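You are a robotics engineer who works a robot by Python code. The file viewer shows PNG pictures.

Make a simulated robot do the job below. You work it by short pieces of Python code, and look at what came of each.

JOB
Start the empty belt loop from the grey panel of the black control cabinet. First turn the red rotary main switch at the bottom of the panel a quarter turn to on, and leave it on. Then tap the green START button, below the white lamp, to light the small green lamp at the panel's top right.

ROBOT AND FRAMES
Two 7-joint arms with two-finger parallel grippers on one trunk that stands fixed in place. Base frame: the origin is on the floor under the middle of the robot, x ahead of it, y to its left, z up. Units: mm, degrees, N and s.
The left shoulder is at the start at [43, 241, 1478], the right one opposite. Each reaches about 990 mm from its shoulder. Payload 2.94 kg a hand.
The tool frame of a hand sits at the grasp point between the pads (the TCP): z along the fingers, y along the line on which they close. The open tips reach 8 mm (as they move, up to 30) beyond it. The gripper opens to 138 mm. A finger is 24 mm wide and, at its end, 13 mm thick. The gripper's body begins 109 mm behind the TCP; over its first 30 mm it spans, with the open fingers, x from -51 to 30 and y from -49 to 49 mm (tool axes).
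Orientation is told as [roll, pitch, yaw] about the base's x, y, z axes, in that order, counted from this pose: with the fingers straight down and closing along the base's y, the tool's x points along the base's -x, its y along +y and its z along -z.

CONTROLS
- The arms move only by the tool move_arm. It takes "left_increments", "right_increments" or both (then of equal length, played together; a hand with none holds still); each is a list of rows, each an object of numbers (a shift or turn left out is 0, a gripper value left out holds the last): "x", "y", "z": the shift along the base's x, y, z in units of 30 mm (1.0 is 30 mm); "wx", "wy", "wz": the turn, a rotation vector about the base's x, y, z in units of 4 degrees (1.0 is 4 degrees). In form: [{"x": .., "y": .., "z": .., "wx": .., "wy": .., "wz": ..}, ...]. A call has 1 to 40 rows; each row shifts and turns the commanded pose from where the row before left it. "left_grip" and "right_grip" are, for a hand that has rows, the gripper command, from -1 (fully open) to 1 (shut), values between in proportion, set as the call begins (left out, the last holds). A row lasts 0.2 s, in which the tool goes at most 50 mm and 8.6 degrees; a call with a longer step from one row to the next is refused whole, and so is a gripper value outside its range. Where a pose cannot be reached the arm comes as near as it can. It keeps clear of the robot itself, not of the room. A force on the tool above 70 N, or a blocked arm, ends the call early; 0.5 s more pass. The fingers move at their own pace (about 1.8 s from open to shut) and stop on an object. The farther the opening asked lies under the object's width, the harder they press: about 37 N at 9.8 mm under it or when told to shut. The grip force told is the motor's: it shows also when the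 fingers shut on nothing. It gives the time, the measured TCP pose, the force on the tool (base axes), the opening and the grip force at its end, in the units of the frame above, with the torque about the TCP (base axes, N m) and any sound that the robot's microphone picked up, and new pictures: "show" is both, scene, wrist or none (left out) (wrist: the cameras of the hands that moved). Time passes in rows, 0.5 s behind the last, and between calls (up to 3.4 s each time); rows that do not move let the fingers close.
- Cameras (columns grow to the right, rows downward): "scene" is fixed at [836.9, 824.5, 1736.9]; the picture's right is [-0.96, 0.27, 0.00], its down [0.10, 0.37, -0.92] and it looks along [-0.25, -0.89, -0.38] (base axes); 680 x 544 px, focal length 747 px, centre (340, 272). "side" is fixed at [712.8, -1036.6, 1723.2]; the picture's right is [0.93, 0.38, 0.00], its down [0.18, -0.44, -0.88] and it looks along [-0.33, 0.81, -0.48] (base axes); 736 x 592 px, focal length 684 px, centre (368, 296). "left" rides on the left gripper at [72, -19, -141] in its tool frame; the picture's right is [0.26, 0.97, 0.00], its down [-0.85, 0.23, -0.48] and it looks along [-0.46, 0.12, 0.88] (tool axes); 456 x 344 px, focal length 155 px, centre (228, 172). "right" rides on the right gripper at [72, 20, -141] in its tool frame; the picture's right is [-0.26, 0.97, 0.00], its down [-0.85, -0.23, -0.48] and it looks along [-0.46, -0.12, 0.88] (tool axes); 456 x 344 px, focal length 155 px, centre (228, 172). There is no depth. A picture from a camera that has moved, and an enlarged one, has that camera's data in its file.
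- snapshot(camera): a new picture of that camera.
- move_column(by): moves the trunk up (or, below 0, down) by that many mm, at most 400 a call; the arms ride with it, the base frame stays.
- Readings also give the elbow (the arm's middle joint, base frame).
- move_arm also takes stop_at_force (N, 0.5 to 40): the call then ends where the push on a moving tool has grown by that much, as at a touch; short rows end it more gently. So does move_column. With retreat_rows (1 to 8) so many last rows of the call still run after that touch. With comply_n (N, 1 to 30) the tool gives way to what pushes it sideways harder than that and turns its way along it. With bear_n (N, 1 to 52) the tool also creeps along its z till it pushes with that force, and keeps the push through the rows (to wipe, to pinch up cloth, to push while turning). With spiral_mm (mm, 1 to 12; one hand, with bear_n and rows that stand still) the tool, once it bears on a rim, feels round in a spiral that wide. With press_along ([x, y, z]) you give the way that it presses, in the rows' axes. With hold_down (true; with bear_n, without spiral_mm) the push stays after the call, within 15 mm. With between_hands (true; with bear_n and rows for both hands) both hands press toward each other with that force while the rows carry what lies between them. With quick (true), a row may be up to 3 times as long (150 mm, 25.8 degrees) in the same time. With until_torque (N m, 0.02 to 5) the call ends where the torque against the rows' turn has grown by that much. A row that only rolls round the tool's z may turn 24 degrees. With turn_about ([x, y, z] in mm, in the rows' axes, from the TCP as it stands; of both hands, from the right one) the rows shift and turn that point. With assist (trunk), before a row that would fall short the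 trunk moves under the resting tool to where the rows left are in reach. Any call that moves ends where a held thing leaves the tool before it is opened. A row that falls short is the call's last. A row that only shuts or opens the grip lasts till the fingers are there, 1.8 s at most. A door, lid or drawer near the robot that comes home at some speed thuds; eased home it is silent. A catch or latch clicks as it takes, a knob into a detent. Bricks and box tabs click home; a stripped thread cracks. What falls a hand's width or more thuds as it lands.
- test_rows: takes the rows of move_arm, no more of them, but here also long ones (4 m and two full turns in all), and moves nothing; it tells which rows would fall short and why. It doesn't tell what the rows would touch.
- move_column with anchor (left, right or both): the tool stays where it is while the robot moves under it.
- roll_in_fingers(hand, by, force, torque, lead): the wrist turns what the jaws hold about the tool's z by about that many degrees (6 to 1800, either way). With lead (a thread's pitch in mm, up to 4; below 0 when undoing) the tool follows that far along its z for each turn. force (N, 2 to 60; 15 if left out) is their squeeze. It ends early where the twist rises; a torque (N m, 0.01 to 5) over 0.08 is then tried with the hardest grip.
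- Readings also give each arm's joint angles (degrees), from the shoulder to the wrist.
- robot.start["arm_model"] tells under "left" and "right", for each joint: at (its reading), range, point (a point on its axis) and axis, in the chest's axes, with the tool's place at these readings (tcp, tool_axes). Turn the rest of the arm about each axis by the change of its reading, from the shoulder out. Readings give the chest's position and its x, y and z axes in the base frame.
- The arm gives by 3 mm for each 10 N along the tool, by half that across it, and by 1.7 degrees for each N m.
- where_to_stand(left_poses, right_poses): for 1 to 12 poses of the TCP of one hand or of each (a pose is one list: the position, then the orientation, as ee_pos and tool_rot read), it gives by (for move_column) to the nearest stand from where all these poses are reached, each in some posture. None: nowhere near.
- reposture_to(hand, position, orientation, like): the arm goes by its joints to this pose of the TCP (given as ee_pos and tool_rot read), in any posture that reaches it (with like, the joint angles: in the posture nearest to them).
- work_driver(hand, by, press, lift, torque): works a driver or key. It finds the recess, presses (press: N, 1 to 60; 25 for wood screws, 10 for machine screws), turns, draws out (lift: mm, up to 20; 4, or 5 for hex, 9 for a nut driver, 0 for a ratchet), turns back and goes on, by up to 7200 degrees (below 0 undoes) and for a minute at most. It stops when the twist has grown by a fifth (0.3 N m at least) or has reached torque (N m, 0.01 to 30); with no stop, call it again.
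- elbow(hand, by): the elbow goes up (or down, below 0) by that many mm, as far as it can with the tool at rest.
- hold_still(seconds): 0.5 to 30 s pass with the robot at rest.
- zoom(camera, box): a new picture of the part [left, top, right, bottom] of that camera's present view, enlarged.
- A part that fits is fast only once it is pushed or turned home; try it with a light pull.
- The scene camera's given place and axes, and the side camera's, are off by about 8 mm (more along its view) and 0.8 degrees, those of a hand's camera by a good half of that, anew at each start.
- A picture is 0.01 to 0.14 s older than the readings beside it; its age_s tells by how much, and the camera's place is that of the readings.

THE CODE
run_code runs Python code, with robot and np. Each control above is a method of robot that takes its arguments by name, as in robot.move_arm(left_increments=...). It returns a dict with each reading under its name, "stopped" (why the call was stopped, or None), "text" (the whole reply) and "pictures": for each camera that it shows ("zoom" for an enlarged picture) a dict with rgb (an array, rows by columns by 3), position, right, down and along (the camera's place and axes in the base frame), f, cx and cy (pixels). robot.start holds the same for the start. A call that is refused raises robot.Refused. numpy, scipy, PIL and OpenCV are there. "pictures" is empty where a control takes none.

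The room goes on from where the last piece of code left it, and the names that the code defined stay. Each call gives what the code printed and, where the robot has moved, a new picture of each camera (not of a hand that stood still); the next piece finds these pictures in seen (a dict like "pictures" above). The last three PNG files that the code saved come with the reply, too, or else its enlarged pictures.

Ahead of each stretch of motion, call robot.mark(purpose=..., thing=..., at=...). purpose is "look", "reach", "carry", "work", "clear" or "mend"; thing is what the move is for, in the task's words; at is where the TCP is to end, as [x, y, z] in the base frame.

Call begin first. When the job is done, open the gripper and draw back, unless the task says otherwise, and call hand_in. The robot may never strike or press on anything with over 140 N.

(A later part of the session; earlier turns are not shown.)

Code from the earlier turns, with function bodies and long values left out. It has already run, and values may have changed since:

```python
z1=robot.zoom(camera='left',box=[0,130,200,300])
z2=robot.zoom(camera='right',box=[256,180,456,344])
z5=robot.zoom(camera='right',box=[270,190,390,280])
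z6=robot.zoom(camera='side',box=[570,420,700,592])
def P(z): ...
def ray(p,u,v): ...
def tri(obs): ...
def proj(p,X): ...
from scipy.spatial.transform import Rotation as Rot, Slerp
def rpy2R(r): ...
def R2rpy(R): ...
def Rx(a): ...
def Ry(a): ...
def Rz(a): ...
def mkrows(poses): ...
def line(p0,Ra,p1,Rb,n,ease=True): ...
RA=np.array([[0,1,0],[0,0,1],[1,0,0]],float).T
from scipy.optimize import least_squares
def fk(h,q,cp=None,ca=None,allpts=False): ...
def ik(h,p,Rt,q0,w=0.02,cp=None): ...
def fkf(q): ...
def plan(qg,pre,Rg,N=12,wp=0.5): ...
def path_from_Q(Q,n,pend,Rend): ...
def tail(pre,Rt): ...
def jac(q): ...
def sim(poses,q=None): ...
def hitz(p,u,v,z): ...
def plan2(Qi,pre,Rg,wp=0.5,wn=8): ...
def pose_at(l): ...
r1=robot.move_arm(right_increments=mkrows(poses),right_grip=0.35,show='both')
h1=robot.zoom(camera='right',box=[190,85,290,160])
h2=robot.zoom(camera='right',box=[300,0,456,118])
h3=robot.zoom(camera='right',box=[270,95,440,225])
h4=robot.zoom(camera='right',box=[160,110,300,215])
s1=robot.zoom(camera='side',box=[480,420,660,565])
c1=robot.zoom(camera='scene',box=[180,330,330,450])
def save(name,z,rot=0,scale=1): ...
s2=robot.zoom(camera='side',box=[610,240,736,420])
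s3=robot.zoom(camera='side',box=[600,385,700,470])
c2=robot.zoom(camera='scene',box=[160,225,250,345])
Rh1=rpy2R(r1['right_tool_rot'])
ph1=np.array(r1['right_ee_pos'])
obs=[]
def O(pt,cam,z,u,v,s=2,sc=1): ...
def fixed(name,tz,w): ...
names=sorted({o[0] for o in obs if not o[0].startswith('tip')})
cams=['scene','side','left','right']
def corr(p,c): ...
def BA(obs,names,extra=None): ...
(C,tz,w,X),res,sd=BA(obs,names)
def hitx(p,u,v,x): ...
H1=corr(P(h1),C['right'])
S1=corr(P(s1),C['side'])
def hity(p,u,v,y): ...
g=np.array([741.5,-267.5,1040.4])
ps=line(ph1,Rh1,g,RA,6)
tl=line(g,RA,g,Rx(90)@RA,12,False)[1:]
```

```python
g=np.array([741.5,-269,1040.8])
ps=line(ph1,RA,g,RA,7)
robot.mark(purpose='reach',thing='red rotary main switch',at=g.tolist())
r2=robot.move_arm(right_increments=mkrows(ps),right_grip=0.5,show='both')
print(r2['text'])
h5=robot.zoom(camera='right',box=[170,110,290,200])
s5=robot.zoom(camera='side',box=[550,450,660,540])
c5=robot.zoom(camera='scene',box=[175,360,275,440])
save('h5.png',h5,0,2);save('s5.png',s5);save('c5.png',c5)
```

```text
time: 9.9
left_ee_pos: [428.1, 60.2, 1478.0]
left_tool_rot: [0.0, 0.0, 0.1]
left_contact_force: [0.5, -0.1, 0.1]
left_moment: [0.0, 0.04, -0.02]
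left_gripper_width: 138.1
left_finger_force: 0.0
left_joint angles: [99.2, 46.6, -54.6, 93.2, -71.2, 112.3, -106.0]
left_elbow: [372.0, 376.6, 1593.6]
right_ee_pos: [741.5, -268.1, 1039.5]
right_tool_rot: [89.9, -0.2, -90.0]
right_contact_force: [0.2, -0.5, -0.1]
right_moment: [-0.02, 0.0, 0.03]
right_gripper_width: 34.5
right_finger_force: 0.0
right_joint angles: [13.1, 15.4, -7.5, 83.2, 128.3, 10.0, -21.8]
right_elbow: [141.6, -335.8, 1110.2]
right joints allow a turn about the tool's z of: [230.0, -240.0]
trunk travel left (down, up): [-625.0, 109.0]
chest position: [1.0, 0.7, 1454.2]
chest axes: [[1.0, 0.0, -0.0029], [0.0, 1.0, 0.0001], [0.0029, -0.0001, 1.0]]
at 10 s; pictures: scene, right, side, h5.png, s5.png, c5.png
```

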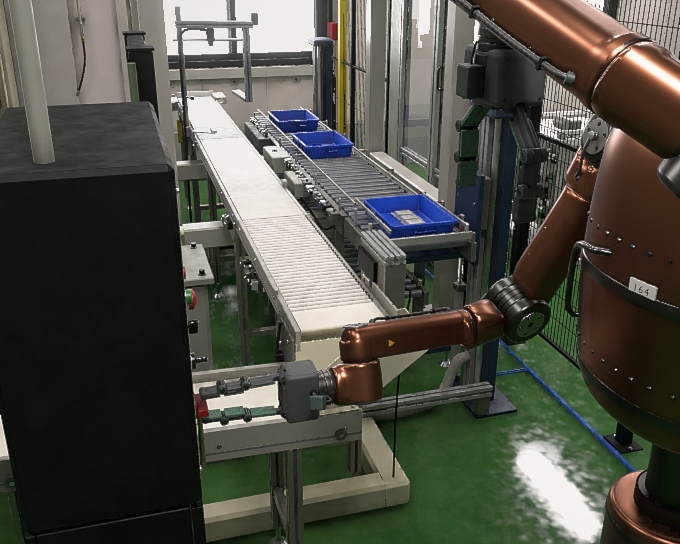

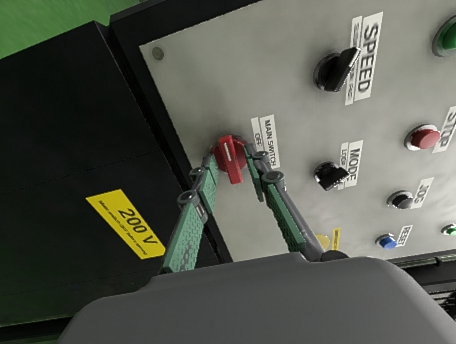

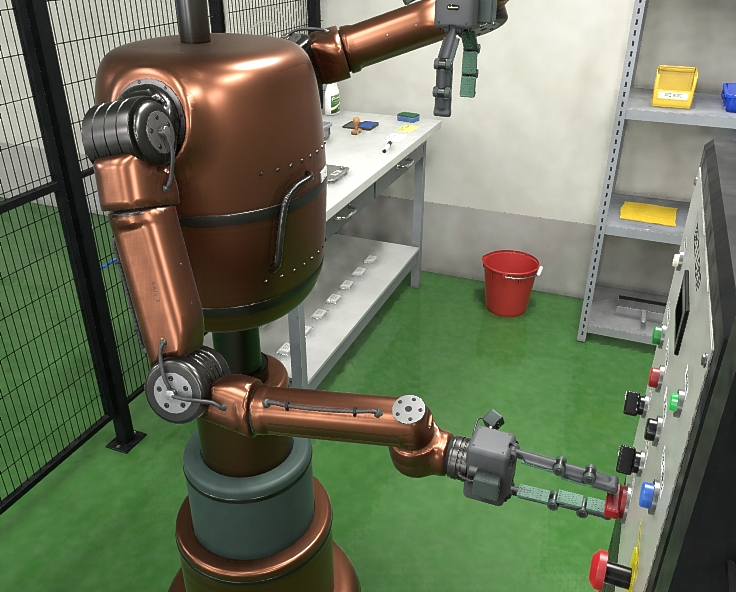

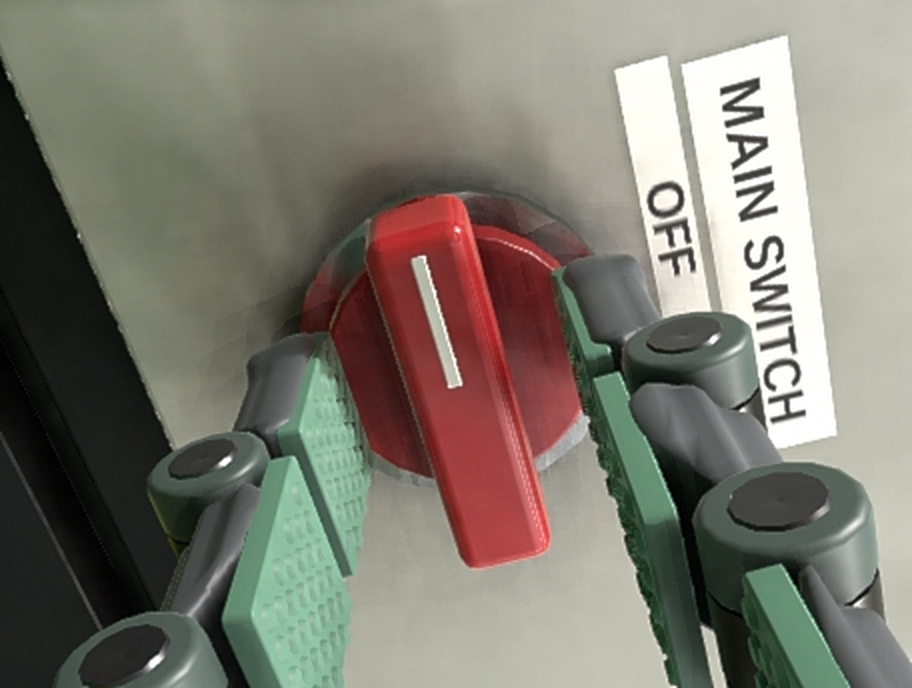

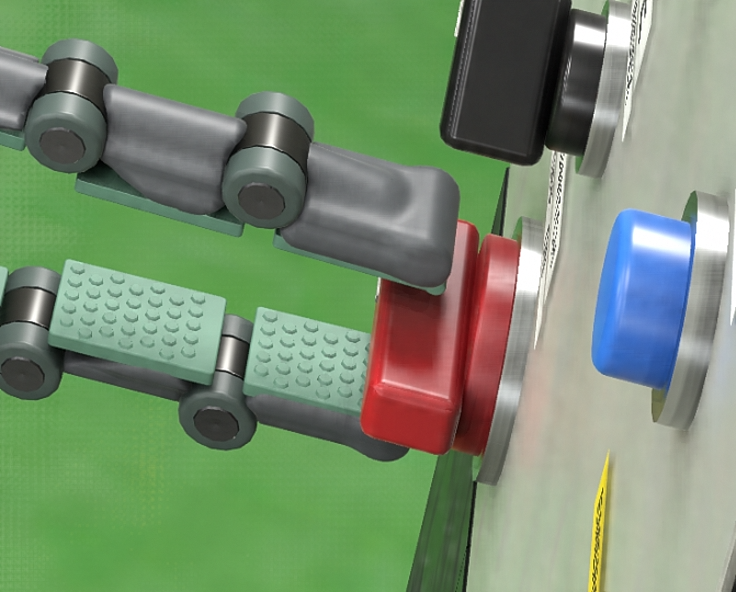

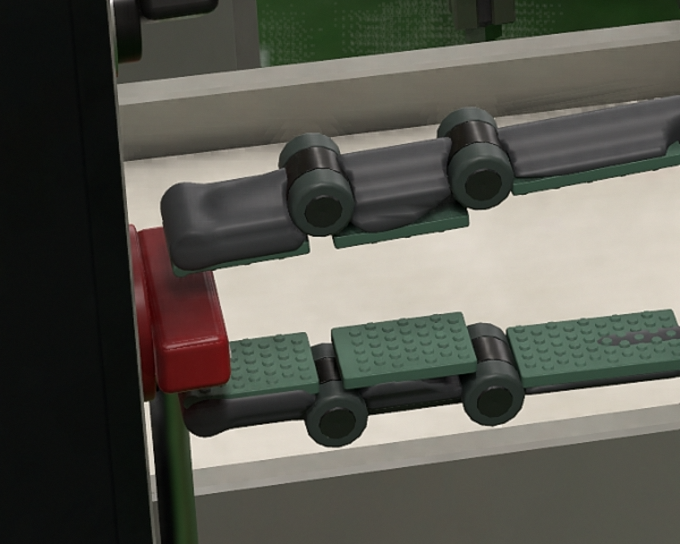

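```python
O('mk0','right',h5,419,258,1,2);O('mk1','right',h5,455,387,1,2)
O('lab1','right',h1,490,141,1,2);O('lab1','right',h5,682,64,1,2)
O('lab2','right',h1,570,118,1,2);O('lab2','right',h5,788,36,1,2)
O('lab4','right',h1,632,461,1,2);O('lab4','right',h5,836,435,1,2)
names=sorted({o[0] for o in obs if not o[0].startswith('tip')})
(C,tz,w,X),res,sd=BA(obs,names)
print(C,tz,w)
for i,n in enumerate(names): print(n,X[n],sd[26+3*i:29+3*i])
H5=corr(P(h5),C['right']);H1=corr(P(h1),C['right'])
xf=X['mk1'][0]
print('marks',hitx(H5,419/2,258/2,xf),hitx(H5,455/2,387/2,xf))
for u,v in ((368,245),(462,226),(467,568),(549,550)): print(hitx(H5,u/2,v/2,xf+2))
print('tips',hitx(H5,329/2,334/2,768.5),hitx(H5,554/2,271/2,768.5))
print('disc',hitx(H1,321/2,382/2,xf+20),'bezel',hitx(H1,320/2,374/2,xf+28))
print(res.fun[:2*len(obs)].round(1))
```

```text
{'scene': array([ 0.34,  2.91, -5.01, -0.27,  0.01, -0.31]), 'side': array([ 8.08, -3.24,  7.44,  0.15,  0.06,  0.11]), 'left': array([-2.08, -2.73, -1.55,  0.17, -0.17,  0.22]), 'right': array([-2.51, -0.03, -0.42, -0.58,  0.19,  0.41])} 27.014319761629135 11.666621105214766
estop [ 747.55 -488.52 1139.07] [1.62 1.55 1.34]
jog [ 772.79 -407.32 1269.17] [1.36 1.48 1.23]
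lab1 [ 784.23 -235.27 1084.45] [4.47 0.92 0.73]
lab2 [ 783.89 -235.39 1100.16] [4.01 0.88 0.88]
lab4 [ 785.84 -305.24 1100.59] [2.87 1.3  0.67]
mk0 [ 756.24 -244.83 1040.99] [1.84 0.53 0.45]
mk1 [ 757.15 -265.37 1040.65] [1.76 0.52 0.44]
reset [ 772.74 -504.8  1267.8 ] [1.44 1.79 1.42]
run [ 776.9  -504.51 1373.03] [1.43 2.54 1.97]
start [ 772.44 -208.98 1269.01] [1.43 0.98 1.03]
stop [ 772.63 -307.83 1268.41] [1.44 1.34 1.24]
sw [ 757.79 -267.74 1040.4 ] [1.85 0.7  0.65]
white [ 776.39 -209.36 1373.48] [1.36 1.09 1.24]
marks [ 757.15 -245.16 1041.  ] [ 757.15 -265.38 1040.76]
[ 759.15 -242.13 1034.47]
[ 759.15 -242.97 1047.75]
[ 759.15 -297.8  1034.19]
[ 759.15 -297.96 1047.69]
tips [ 768.5  -256.8  1023.31] [ 768.5  -256.08 1058.68]
disc [ 777.15 -269.2  1040.99] bezel [ 785.15 -269.29 1040.67]
[-0.2  0.4  0.6  0.3 -0.3 -0.4 -0.2  0.4  0.2 -0.5 -0.5 -0.6 -0.4  0.   0.5  0.5  0.1 -0.3  0.1 -0.   0.   0.1  0.4 -0.   0.3  0.2  0.   0.2 -0.9  0.8 -0.2
  0.2  0.1 -0.4  0.1 -0.1  0.   0.   0.  -0.2  0.  -0.6  0.3 -0.  -0.1 -0.4 -0.3  0.9  0.8 -1.6  0.1  0.6  0.8 -0.3 -0.4  0.8  0.4  0.1  0.1 -0.4 -0.3  0.2
  0.6 -0.6  0.5  1.   0.5 -0.7 -0.  -0.2 -1.  -1.2  0.1 -0.3 -0.4 -0.1 -0.4  0.7 -0.2  1.5 -0.4 -0.  -0.4  0.1 -0.3  0.3  0.2 -0.2 -0.2  0.3  0.2 -0.2 -0.4
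  0.2  0.3 -0.2]
at 10 s; pictures: none, as the robot has not moved
```

```python
robot.mark(purpose='reach',thing='red rotary main switch',at=[744,-269.1,1040.3])
r3=robot.move_arm(right_increments=[dict(x=2.5/30,y=-0.8/30,z=0.6/30),dict(),dict(),dict()],right_grip=1,show='wrist')
print(r3['text'])
h6=robot.zoom(camera='right',box=[170,110,290,200])
s6=robot.zoom(camera='side',box=[550,450,660,540])
```

```text
time: 11.3
left_ee_pos: [428.4, 60.2, 1477.9]
left_tool_rot: [0.0, 0.1, 0.1]
left_contact_force: [0.3, 0.4, 0.0]
left_mean force: [-0.03, -0.08, 0.0]
left_moment: [0.0, -0.04, 0.01]
left_gripper_width: 138.1
left_finger_force: 0.1
left_joint angles: [99.2, 46.6, -54.6, 93.2, -71.2, 112.3, -106.0]
left_elbow: [373.8, 372.0, 1594.2]
right_ee_pos: [743.3, -270.1, 1041.1]
right_tool_rot: [89.8, -0.1, -90.0]
right_contact_force: [-1.2, 0.6, -1.7]
right_mean force: [-0.25, 0.39, -0.2]
right_moment: [0.07, -0.01, 0.1]
right_gripper_width: 15.2
right_finger_force: 37.0
right_joint angles: [13.4, 15.8, -7.7, 82.9, 128.7, 10.1, -21.6]
right_elbow: [140.2, -339.7, 1109.8]
right joints allow a turn about the tool's z of: [230.0, -240.0]
trunk travel left (down, up): [-625.0, 109.0]
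chest position: [1.3, 0.7, 1454.2]
chest axes: [[1.0, 0.0, -0.0031], [0.0, 1.0, 0.0001], [0.0031, -0.0001, 1.0]]
at 11 s; pictures: scene, right, side, 038_zoom.png, 039_zoom.png
```

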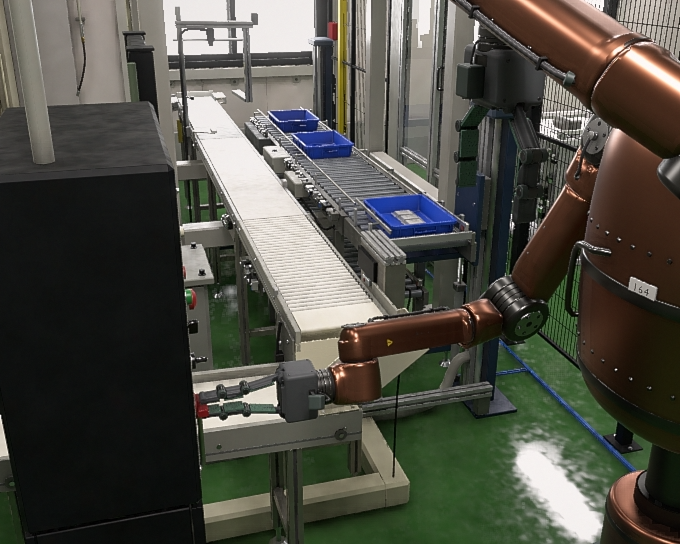

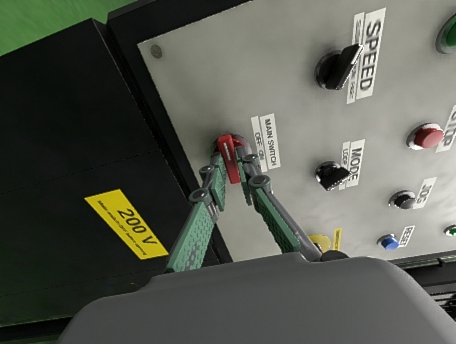

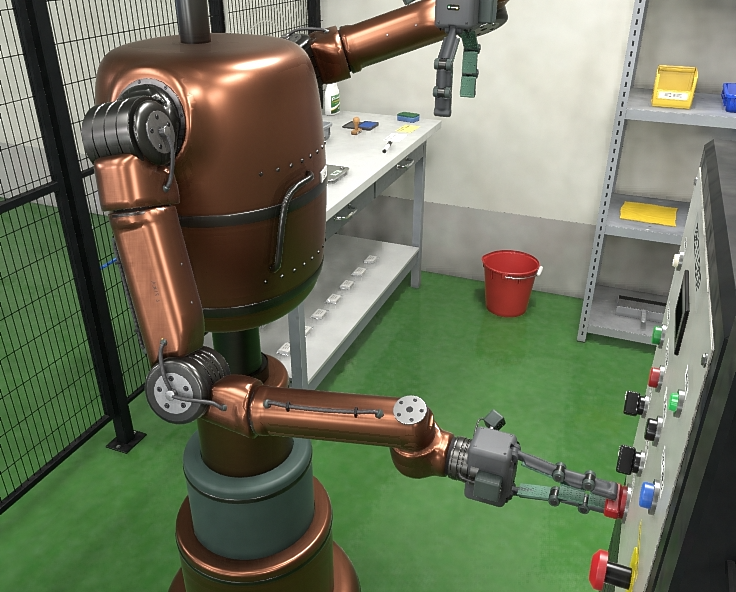

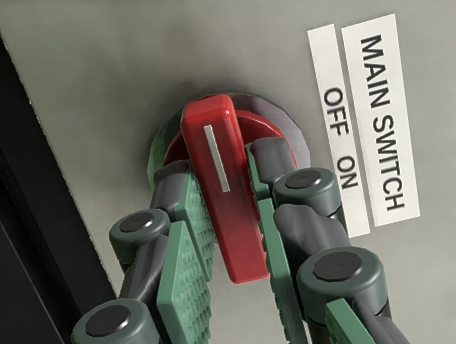

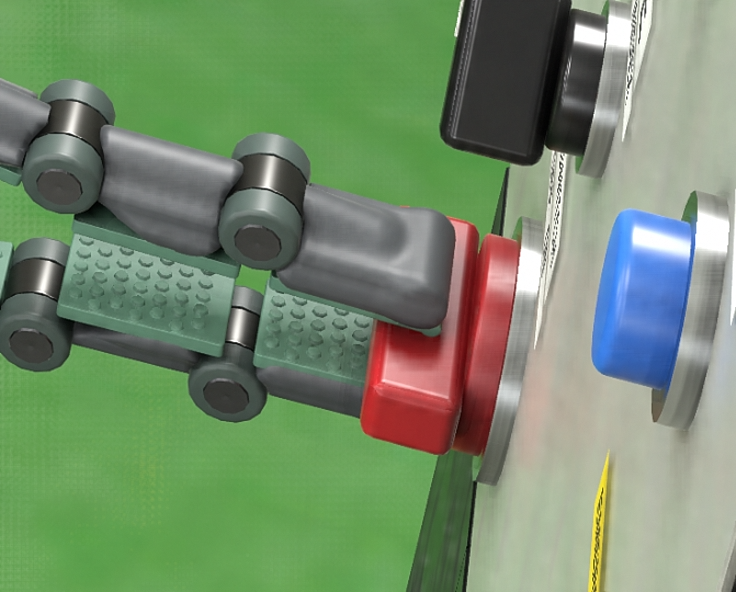

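```python
robot.mark(purpose='work',thing='red rotary main switch',at=[743.5,-269.5,1041])
a=np.array([3,6,8,8,8,8,8,8,8,8,7,6,4.]);print(a.sum())
r4=robot.move_arm(right_increments=[dict(wx=float(v/4)) for v in a],until_torque=2.0,show='wrist')
print(r4['text'])
h7=robot.zoom(camera='right',box=[170,110,290,200])
s7=robot.zoom(camera='side',box=[550,450,660,540])
s8=robot.zoom(camera='side',box=[610,240,736,420])
```

```text
90.0
time: 14.3
left_ee_pos: [428.3, 59.9, 1478.0]
left_tool_rot: [0.0, 0.0, 0.1]
left_contact_force: [0.5, 0.3, 0.5]
left_moment: [-0.01, 0.02, 0.01]
left_gripper_width: 138.1
left_finger_force: 0.1
left_joint angles: [99.2, 46.6, -54.6, 93.2, -71.2, 112.4, -106.0]
left_elbow: [373.8, 372.0, 1594.2]
right_ee_pos: [743.7, -270.1, 1041.3]
right_tool_rot: [-8.4, 90.0, 171.6]
right_contact_force: [-3.0, -0.6, 0.4]
right_moment: [-0.14, 0.1, -0.02]
right_gripper_width: 15.2
right_finger_force: 37.1
right_joint angles: [13.0, 13.1, -2.0, 80.9, 143.2, 4.7, 50.3]
right_elbow: [139.2, -325.9, 1104.4]
right joints allow a turn about the tool's z of: [140.0, -330.0]
trunk travel left (down, up): [-625.0, 109.0]
chest position: [1.1, 0.3, 1453.9]
chest axes: [[1.0, 0.0, -0.003], [0.0, 1.0, 0.0004], [0.003, -0.0004, 1.0]]
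at 14 s; pictures: scene, right, side, 042_zoom.png, 043_zoom.png, 044_zoom.png
```

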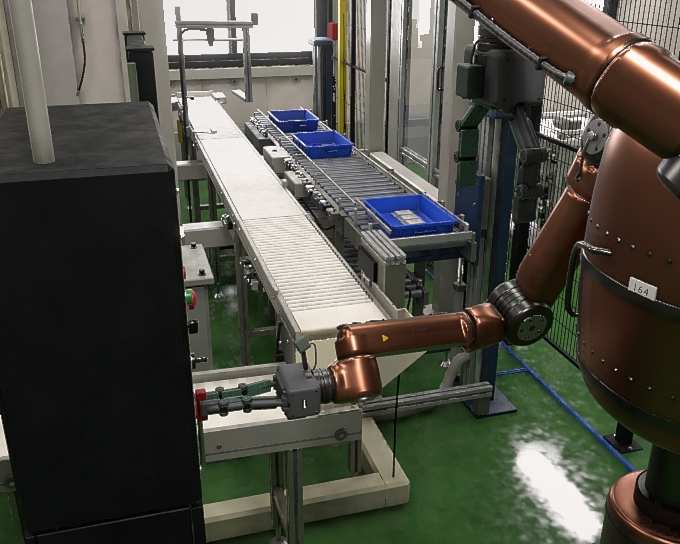

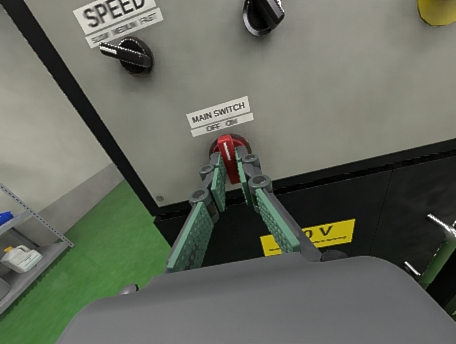

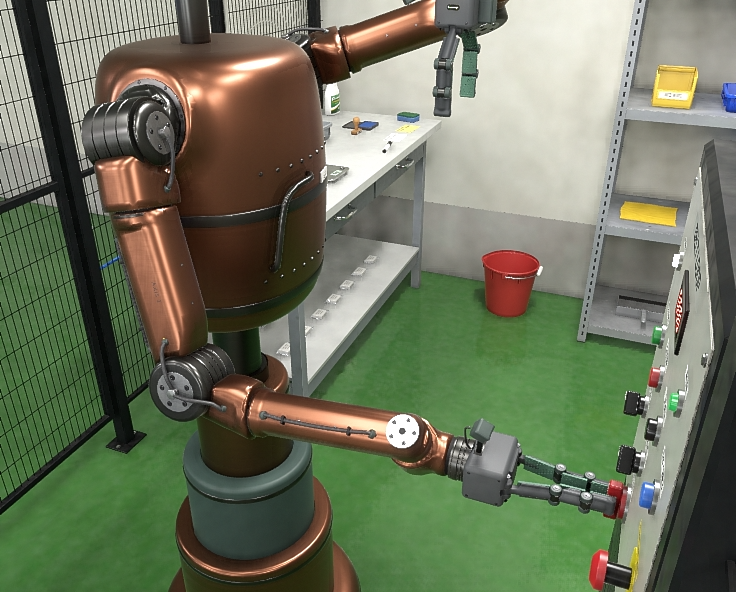

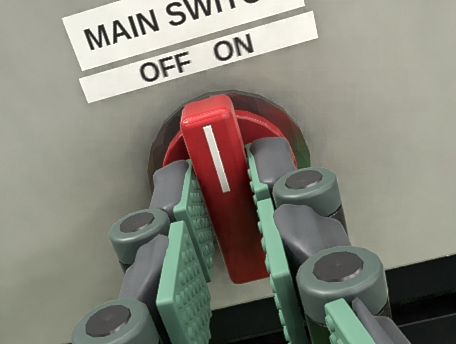

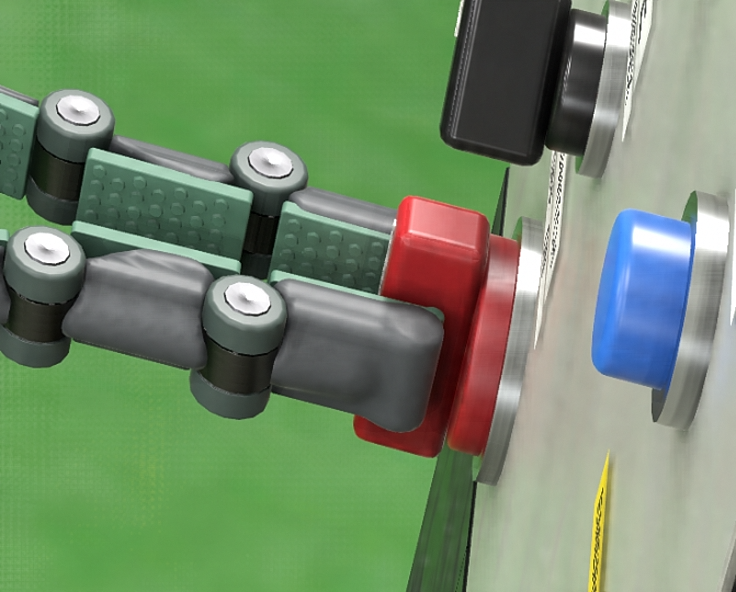

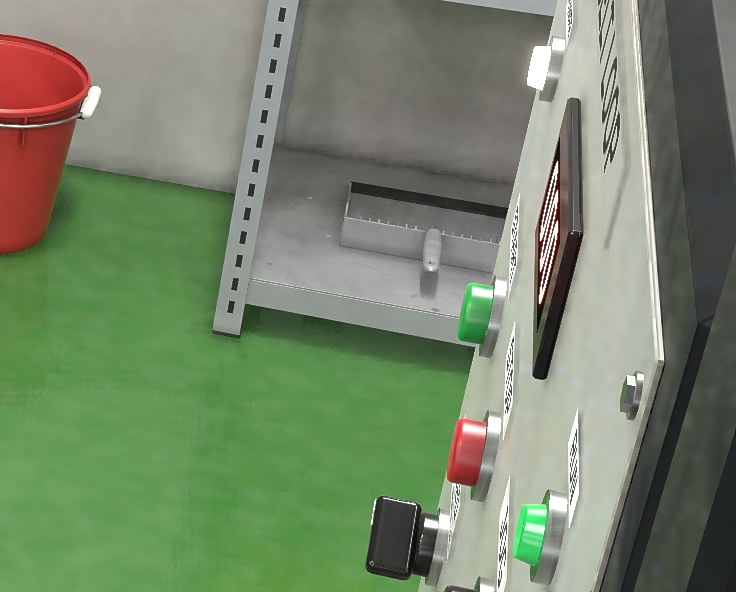

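```python
RU=Rx(90)@RA
pc=np.array(r4['right_ee_pos'])
b=pc+np.array([-42,0,0.]); ps_=np.array([722,-209,1269.])
back=[dict(),dict()]+mkrows(line(pc,RU,b,RU,3))
# bezier from b to the point before START
c1_=b+np.array([-25,5,40.]);c2_=ps_+np.array([-55,0,-10.])
tt=np.linspace(0,1,400)[:,None];B=(1-tt)**3*b+3*(1-tt)**2*tt*c1_+3*(1-tt)*tt**2*c2_+tt**3*ps_
Ls=np.r_[0,np.cumsum(np.linalg.norm(np.diff(B,axis=0),axis=1))]
st=np.array([.5,.9,1,1,1,1,.8,.5,.25]);ll=np.r_[0,np.cumsum(st)]/st.sum()*Ls[-1]
up=[(np.array([np.interp(l,Ls,B[:,k]) for k in range(3)]),RU) for l in ll]
print([u[0].round() for u in up])
t=robot.test_rows(right_increments=back+mkrows(up)+[dict(x=1.2)]);print(t['text'])
if 'every row' in t['text']:
    robot.mark(purpose='clear',thing='red rotary main switch',at=b.tolist())
    r5=robot.move_arm(right_increments=back,right_grip=0.53,show='wrist')
    print(r5['right_ee_pos'],r5['right_gripper_width'],r5['right_contact_force'],r5['stopped'])
    h8=robot.zoom(camera='right',box=[170,90,290,180])
    if r5['stopped'] is None:
        robot.mark(purpose='reach',thing='green START button',at=ps_.tolist())
        r6=robot.move_arm(right_increments=mkrows(up),right_grip=1,show='wrist')
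        print(r6['text'])
        h9=robot.zoom(camera='right',box=[170,100,290,190])
        s9=robot.zoom(camera='side',box=[590,290,700,380])
        save('h8.png',h8,0,1);save('h9.png',h9,0,2);save('s9.png',s9)
```

```text
[array([ 702., -270., 1041.]), array([ 695., -267., 1058.]), array([ 687., -259., 1089.]), array([ 683., -250., 1123.]), array([ 682., -240., 1158.]), array([ 684., -230., 1193.]), array([ 690., -220., 1228.]), array([ 701., -213., 1253.]), array([ 714., -209., 1266.]), array([ 722., -209., 1269.])]
every row is in reach
[702.1, -270.2, 1042.1] 31.6 [0.2, 0.3, -0.6] None
time: 18.8
left_ee_pos: [428.1, 60.2, 1477.9]
left_tool_rot: [0.0, 0.0, 0.1]
left_contact_force: [-0.2, -0.2, -0.3]
left_moment: [0.0, 0.0, 0.01]
left_gripper_width: 138.1
left_finger_force: 0.1
left_joint angles: [99.3, 46.6, -54.6, 93.1, -71.2, 112.4, -106.0]
left_elbow: [373.8, 372.0, 1594.2]
right_ee_pos: [723.6, -208.9, 1269.3]
right_tool_rot: [-42.1, 89.9, 138.0]
right_contact_force: [0.9, -0.2, 0.6]
right_moment: [0.0, 0.01, -0.01]
right_gripper_width: 0.0
right_finger_force: 29.5
right_joint angles: [25.4, 35.3, -21.1, 112.1, 164.1, 47.8, 53.2]
right_elbow: [210.1, -439.2, 1188.7]
right joints allow a turn about the tool's z of: [120.0, -280.0]
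trunk travel left (down, up): [-625.0, 109.0]
chest position: [1.0, 0.8, 1453.5]
chest axes: [[1.0, -0.0001, -0.003], [0.0001, 1.0, 0.0], [0.003, 0.0, 1.0]]
at 19 s; pictures: scene, right, side, h8.png, h9.png, s9.png
```

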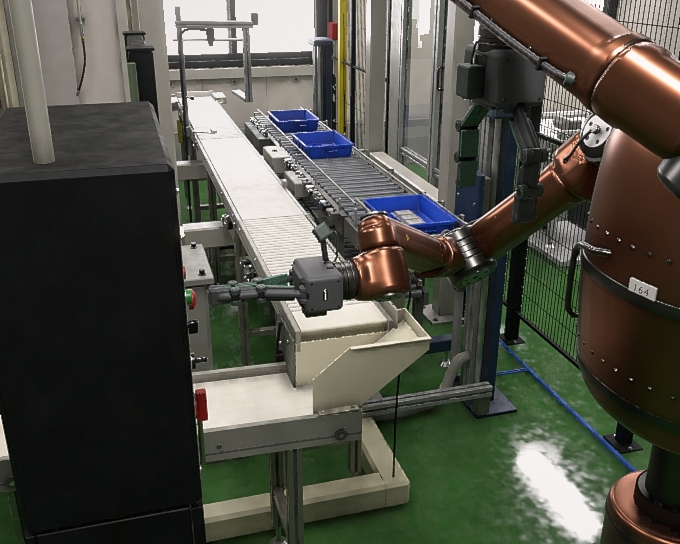

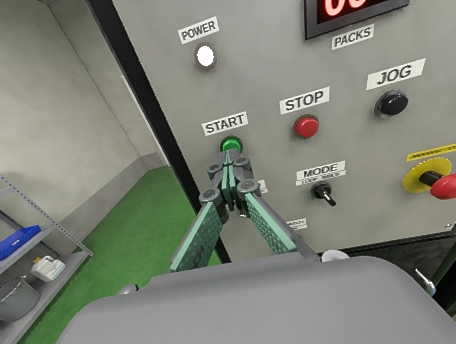

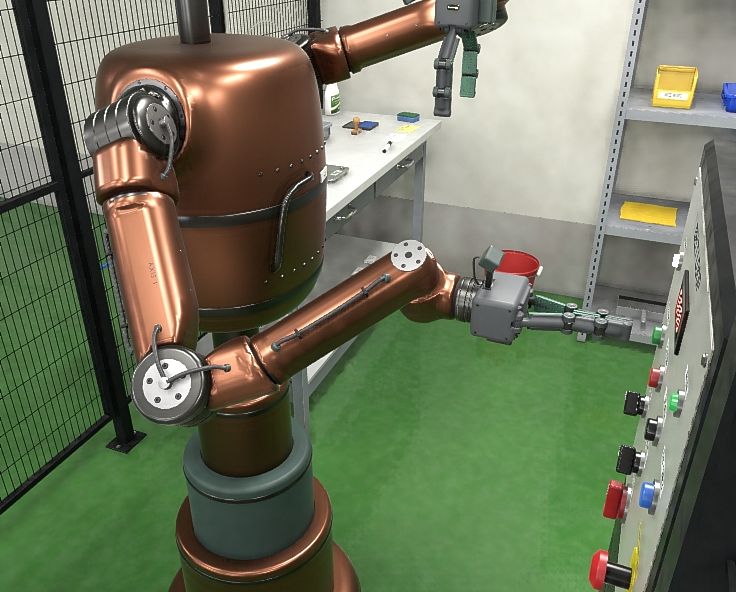

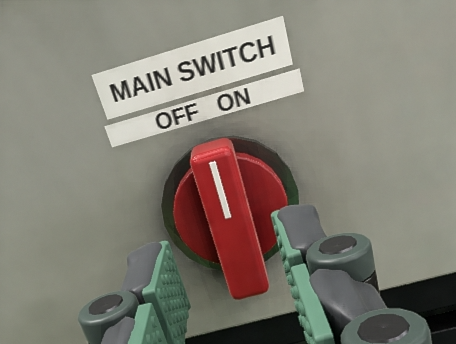

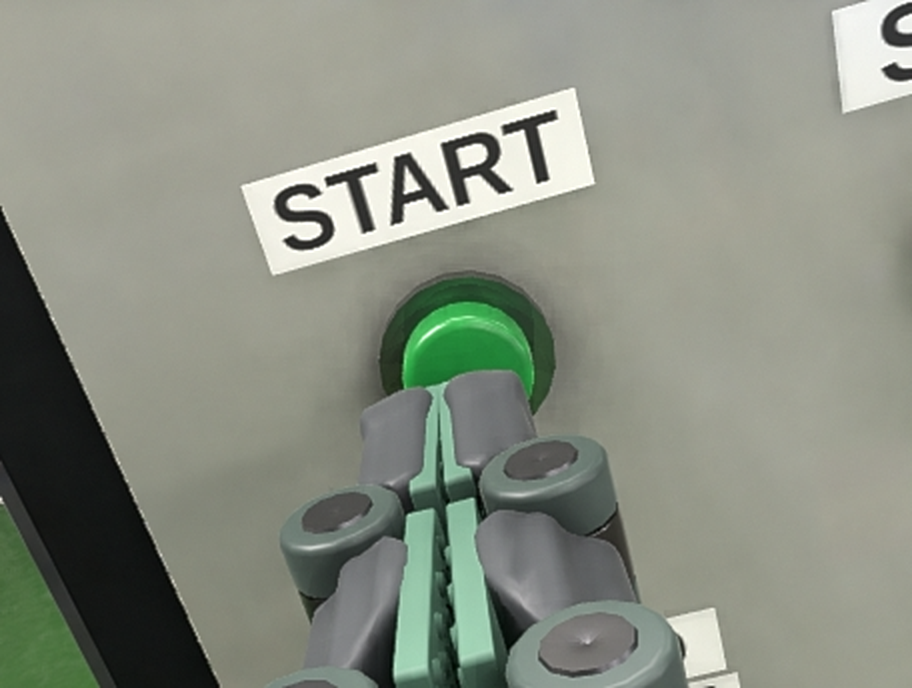

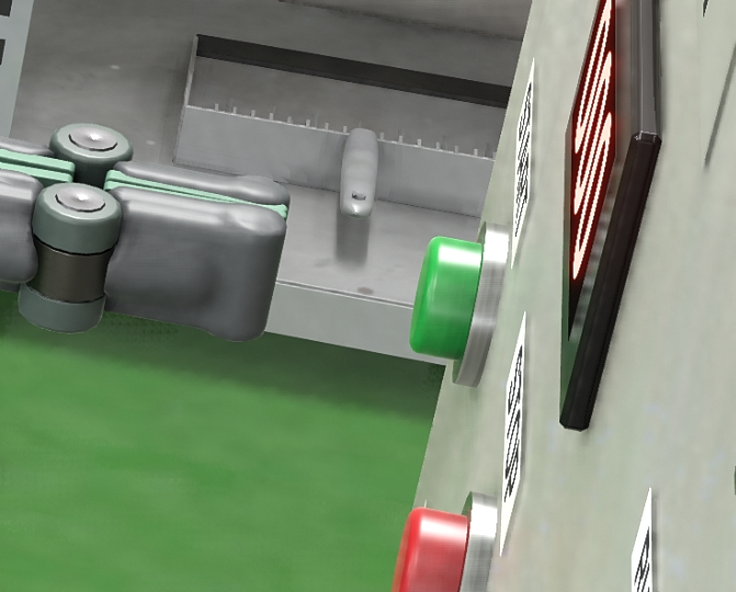

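```python
H9=corr(P(h9),C['right']);S9=corr(P(s9),C['side'])
print('bezel',hitx(H9,467/2,355/2,783),'button',hitx(H9,469/2,372/2,773))
print('tip',hity(S9,288,210,-209),'button face',hity(S9,420,294,-209),'bezel top',hity(S9,476,303,-209))
print(tri([(H9,443/2,382/2),(S9,288,210)]))
print(robot.test_rows(right_increments=[dict(x=.5),dict(x=.5),dict(x=.3),dict(x=-1),dict(x=-1)])['text'])
```

```text
bezel [ 783.   -211.3  1271.41] button [ 773.   -211.51 1271.88]
tip [ 745.99 -209.   1281.82] button face [ 772.23 -209.   1268.93] bezel top [ 782.23 -209.   1269.22]
(array([ 745.9, -209.2, 1281.6]), [0.2, 0.2])
every row is in reach
at 19 s; pictures: scene, side
```

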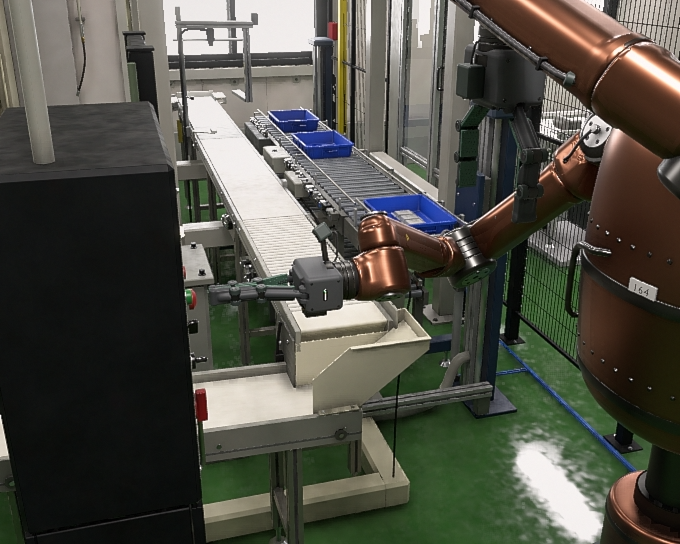

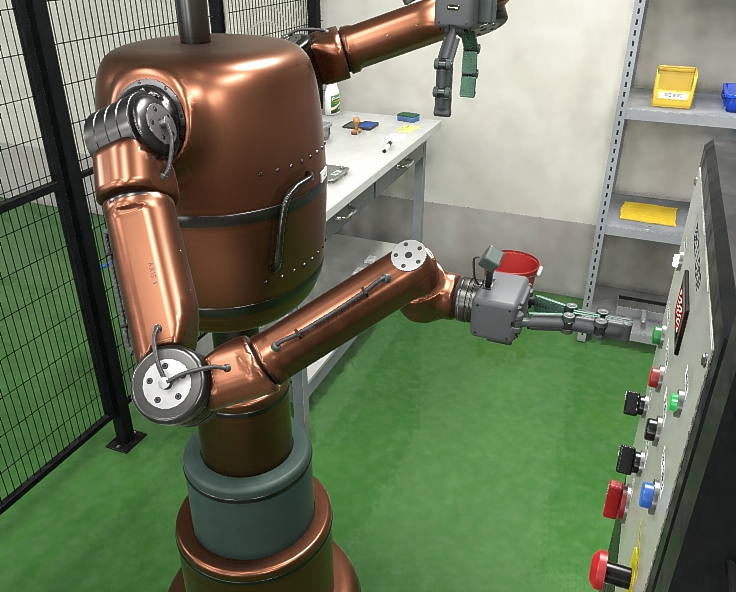

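```python
robot.mark(purpose='work',thing='green START button',at=[755,-211,1270.8])
rows=[dict(x=11/30,y=-1/30,z=.8/30),dict(x=11/30,y=-1/30,z=.7/30),dict(x=3.5/30)]+[dict(x=2/30) for _ in range(8)]+[dict(x=-15/30),dict(x=-25/30)]
r7=robot.move_arm(right_increments=rows,stop_at_force=12,retreat_rows=2,show='both')
print(r7['text'])
s10=robot.zoom(camera='side',box=[610,240,736,420])
s11=robot.zoom(camera='side',box=[600,385,700,470])
```

```text
time: 23.0
left_ee_pos: [428.5, 60.2, 1477.8]
left_tool_rot: [-0.1, 0.1, 0.1]
left_contact_force: [-0.2, 0.3, -0.3]
left_moment: [0.03, 0.0, 0.02]
left_gripper_width: 138.1
left_finger_force: 0.0
left_joint angles: [99.4, 46.6, -54.6, 93.0, -71.1, 112.5, -106.0]
left_elbow: [373.8, 372.0, 1594.2]
right_ee_pos: [715.2, -209.7, 1271.0]
right_tool_rot: [-20.3, 89.8, 159.6]
right_contact_force: [-0.1, -0.3, -0.2]
right_moment: [0.0, 0.02, -0.01]
right_gripper_width: 0.0
right_finger_force: 29.2
right_joint angles: [26.3, 38.5, -23.8, 113.9, 163.7, 49.9, 57.0]
right_elbow: [213.2, -458.4, 1202.3]
right joints allow a turn about the tool's z of: [120.0, -280.0]
a touch in row 11; it went on from row 12
trunk travel left (down, up): [-624.0, 110.0]
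chest position: [1.6, -0.2, 1452.6]
chest axes: [[1.0, 0.0001, -0.0033], [-0.0001, 1.0, 0.0], [0.0033, 0.0, 1.0]]
heard: click
at 23 s; pictures: scene, right, side, 056_zoom.png, 057_zoom.png
```

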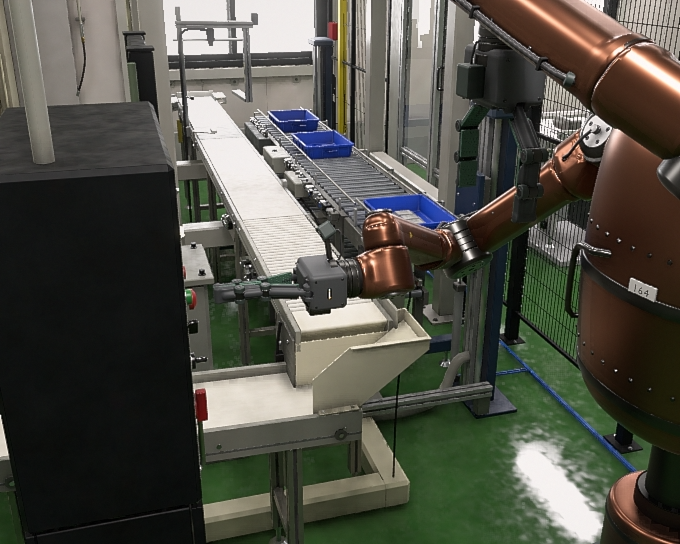

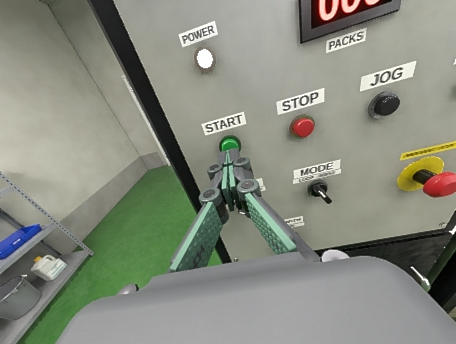

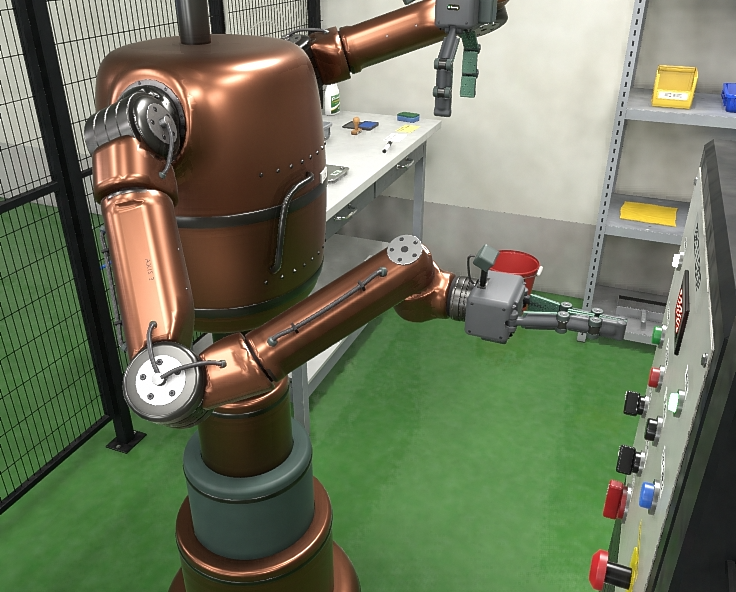

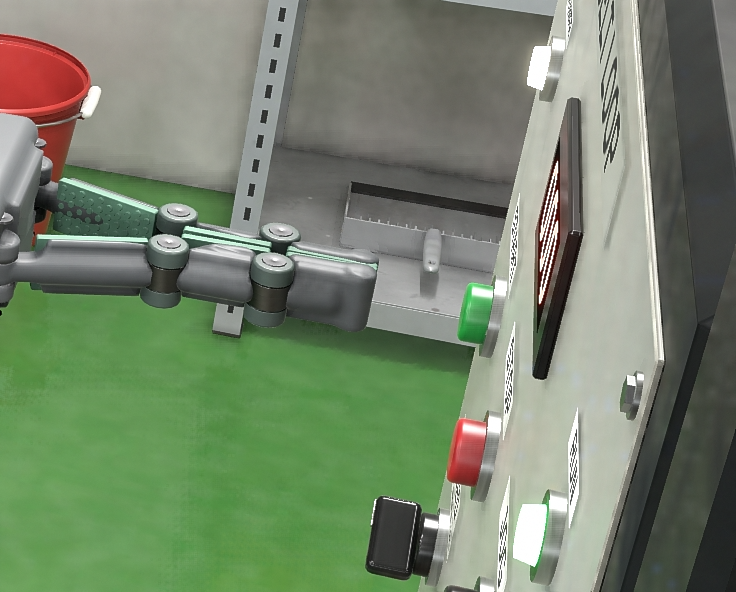

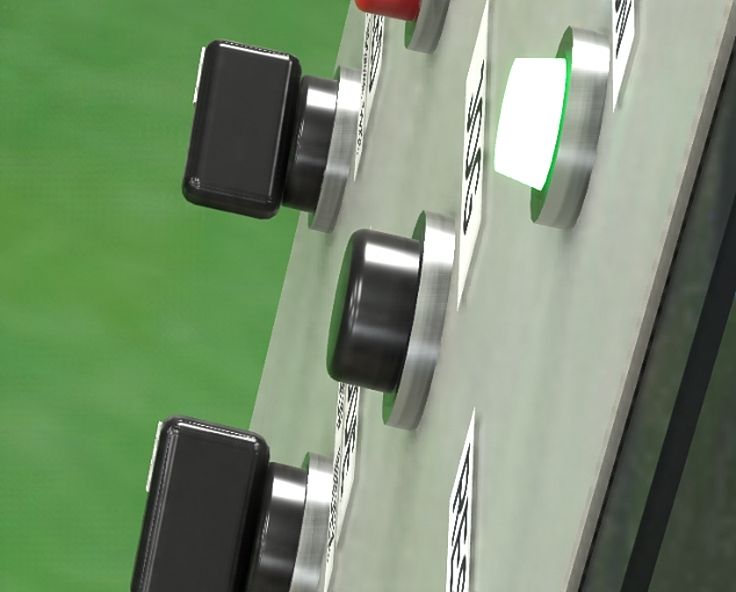

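```python
pc=np.array(r7['right_ee_pos']);pe=pc+np.array([-110,-30,-20.])
rows=mkrows(line(pc,RU,pe,RU,8))
t=robot.test_rows(right_increments=rows);print(t['text'])
if 'every row' in t['text']:
    robot.mark(purpose='clear',thing='green START button',at=pe.tolist())
    r8=robot.move_arm(right_increments=rows,right_grip=-1,show='both');print(r8['text'])
    f1=robot.zoom(camera='right',box=[160,10,430,230])
    f2=robot.zoom(camera='side',box=[560,230,736,592])
    save('f1.png',f1,0,2);save('f2.png',f2)
```

```text
every row is in reach
time: 25.3
left_ee_pos: [428.3, 60.1, 1477.9]
left_tool_rot: [0.0, 0.0, 0.1]
left_contact_force: [-0.3, 0.3, -0.4]
left_moment: [0.02, 0.0, 0.02]
left_gripper_width: 138.1
left_finger_force: 0.0
left_joint angles: [99.3, 46.6, -54.6, 93.0, -71.1, 112.5, -106.0]
left_elbow: [373.8, 372.0, 1594.2]
right_ee_pos: [604.9, -241.5, 1250.4]
right_tool_rot: [-17.0, 89.8, 162.8]
right_contact_force: [0.3, 0.9, -1.0]
right_moment: [-0.01, 0.0, -0.02]
right_gripper_width: 137.7
right_finger_force: 0.0
right_joint angles: [10.3, 44.5, -20.5, 131.4, 160.4, 52.6, 59.8]
right_elbow: [114.1, -500.7, 1187.1]
right joints allow a turn about the tool's z of: [120.0, -310.0]
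trunk travel left (down, up): [-624.0, 110.0]
chest position: [1.2, -0.3, 1452.6]
chest axes: [[1.0, 0.0, -0.0031], [0.0, 1.0, 0.0001], [0.0031, -0.0001, 1.0]]
at 25 s; pictures: scene, right, side, f1.png, f2.png
```

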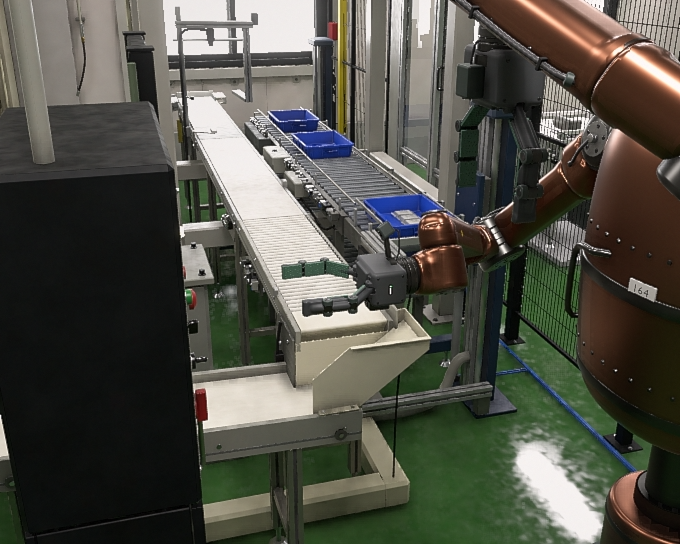

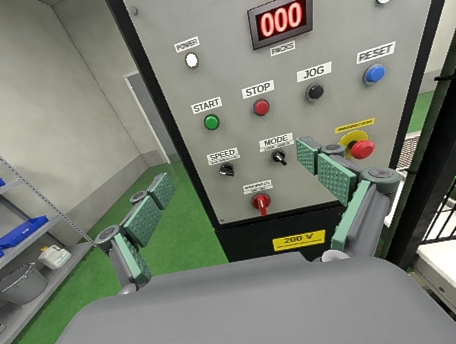

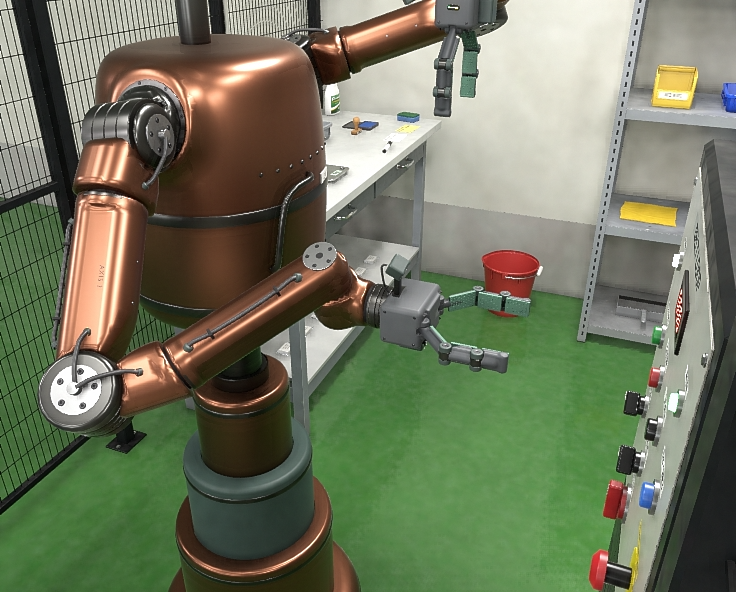

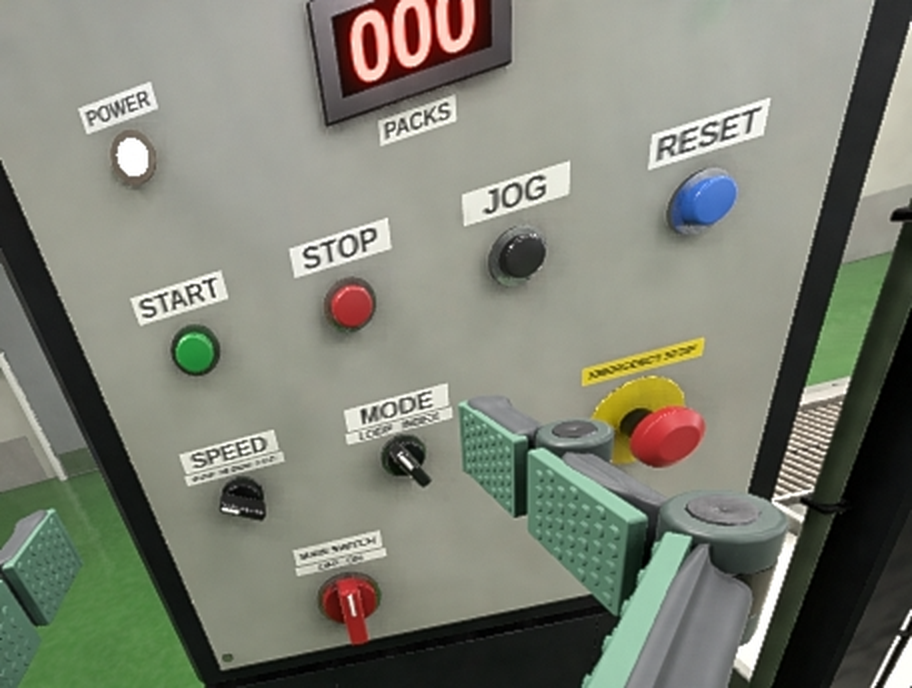

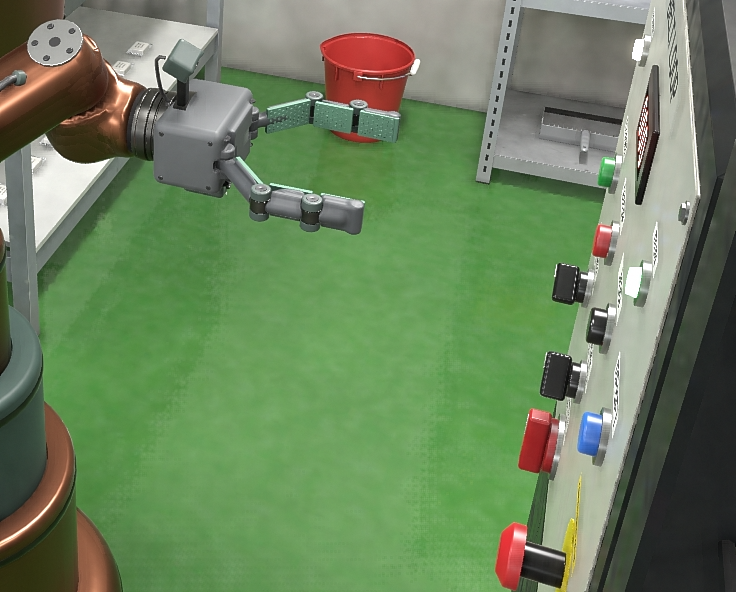

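Request:
hand_in()

```text
Handed in.
```

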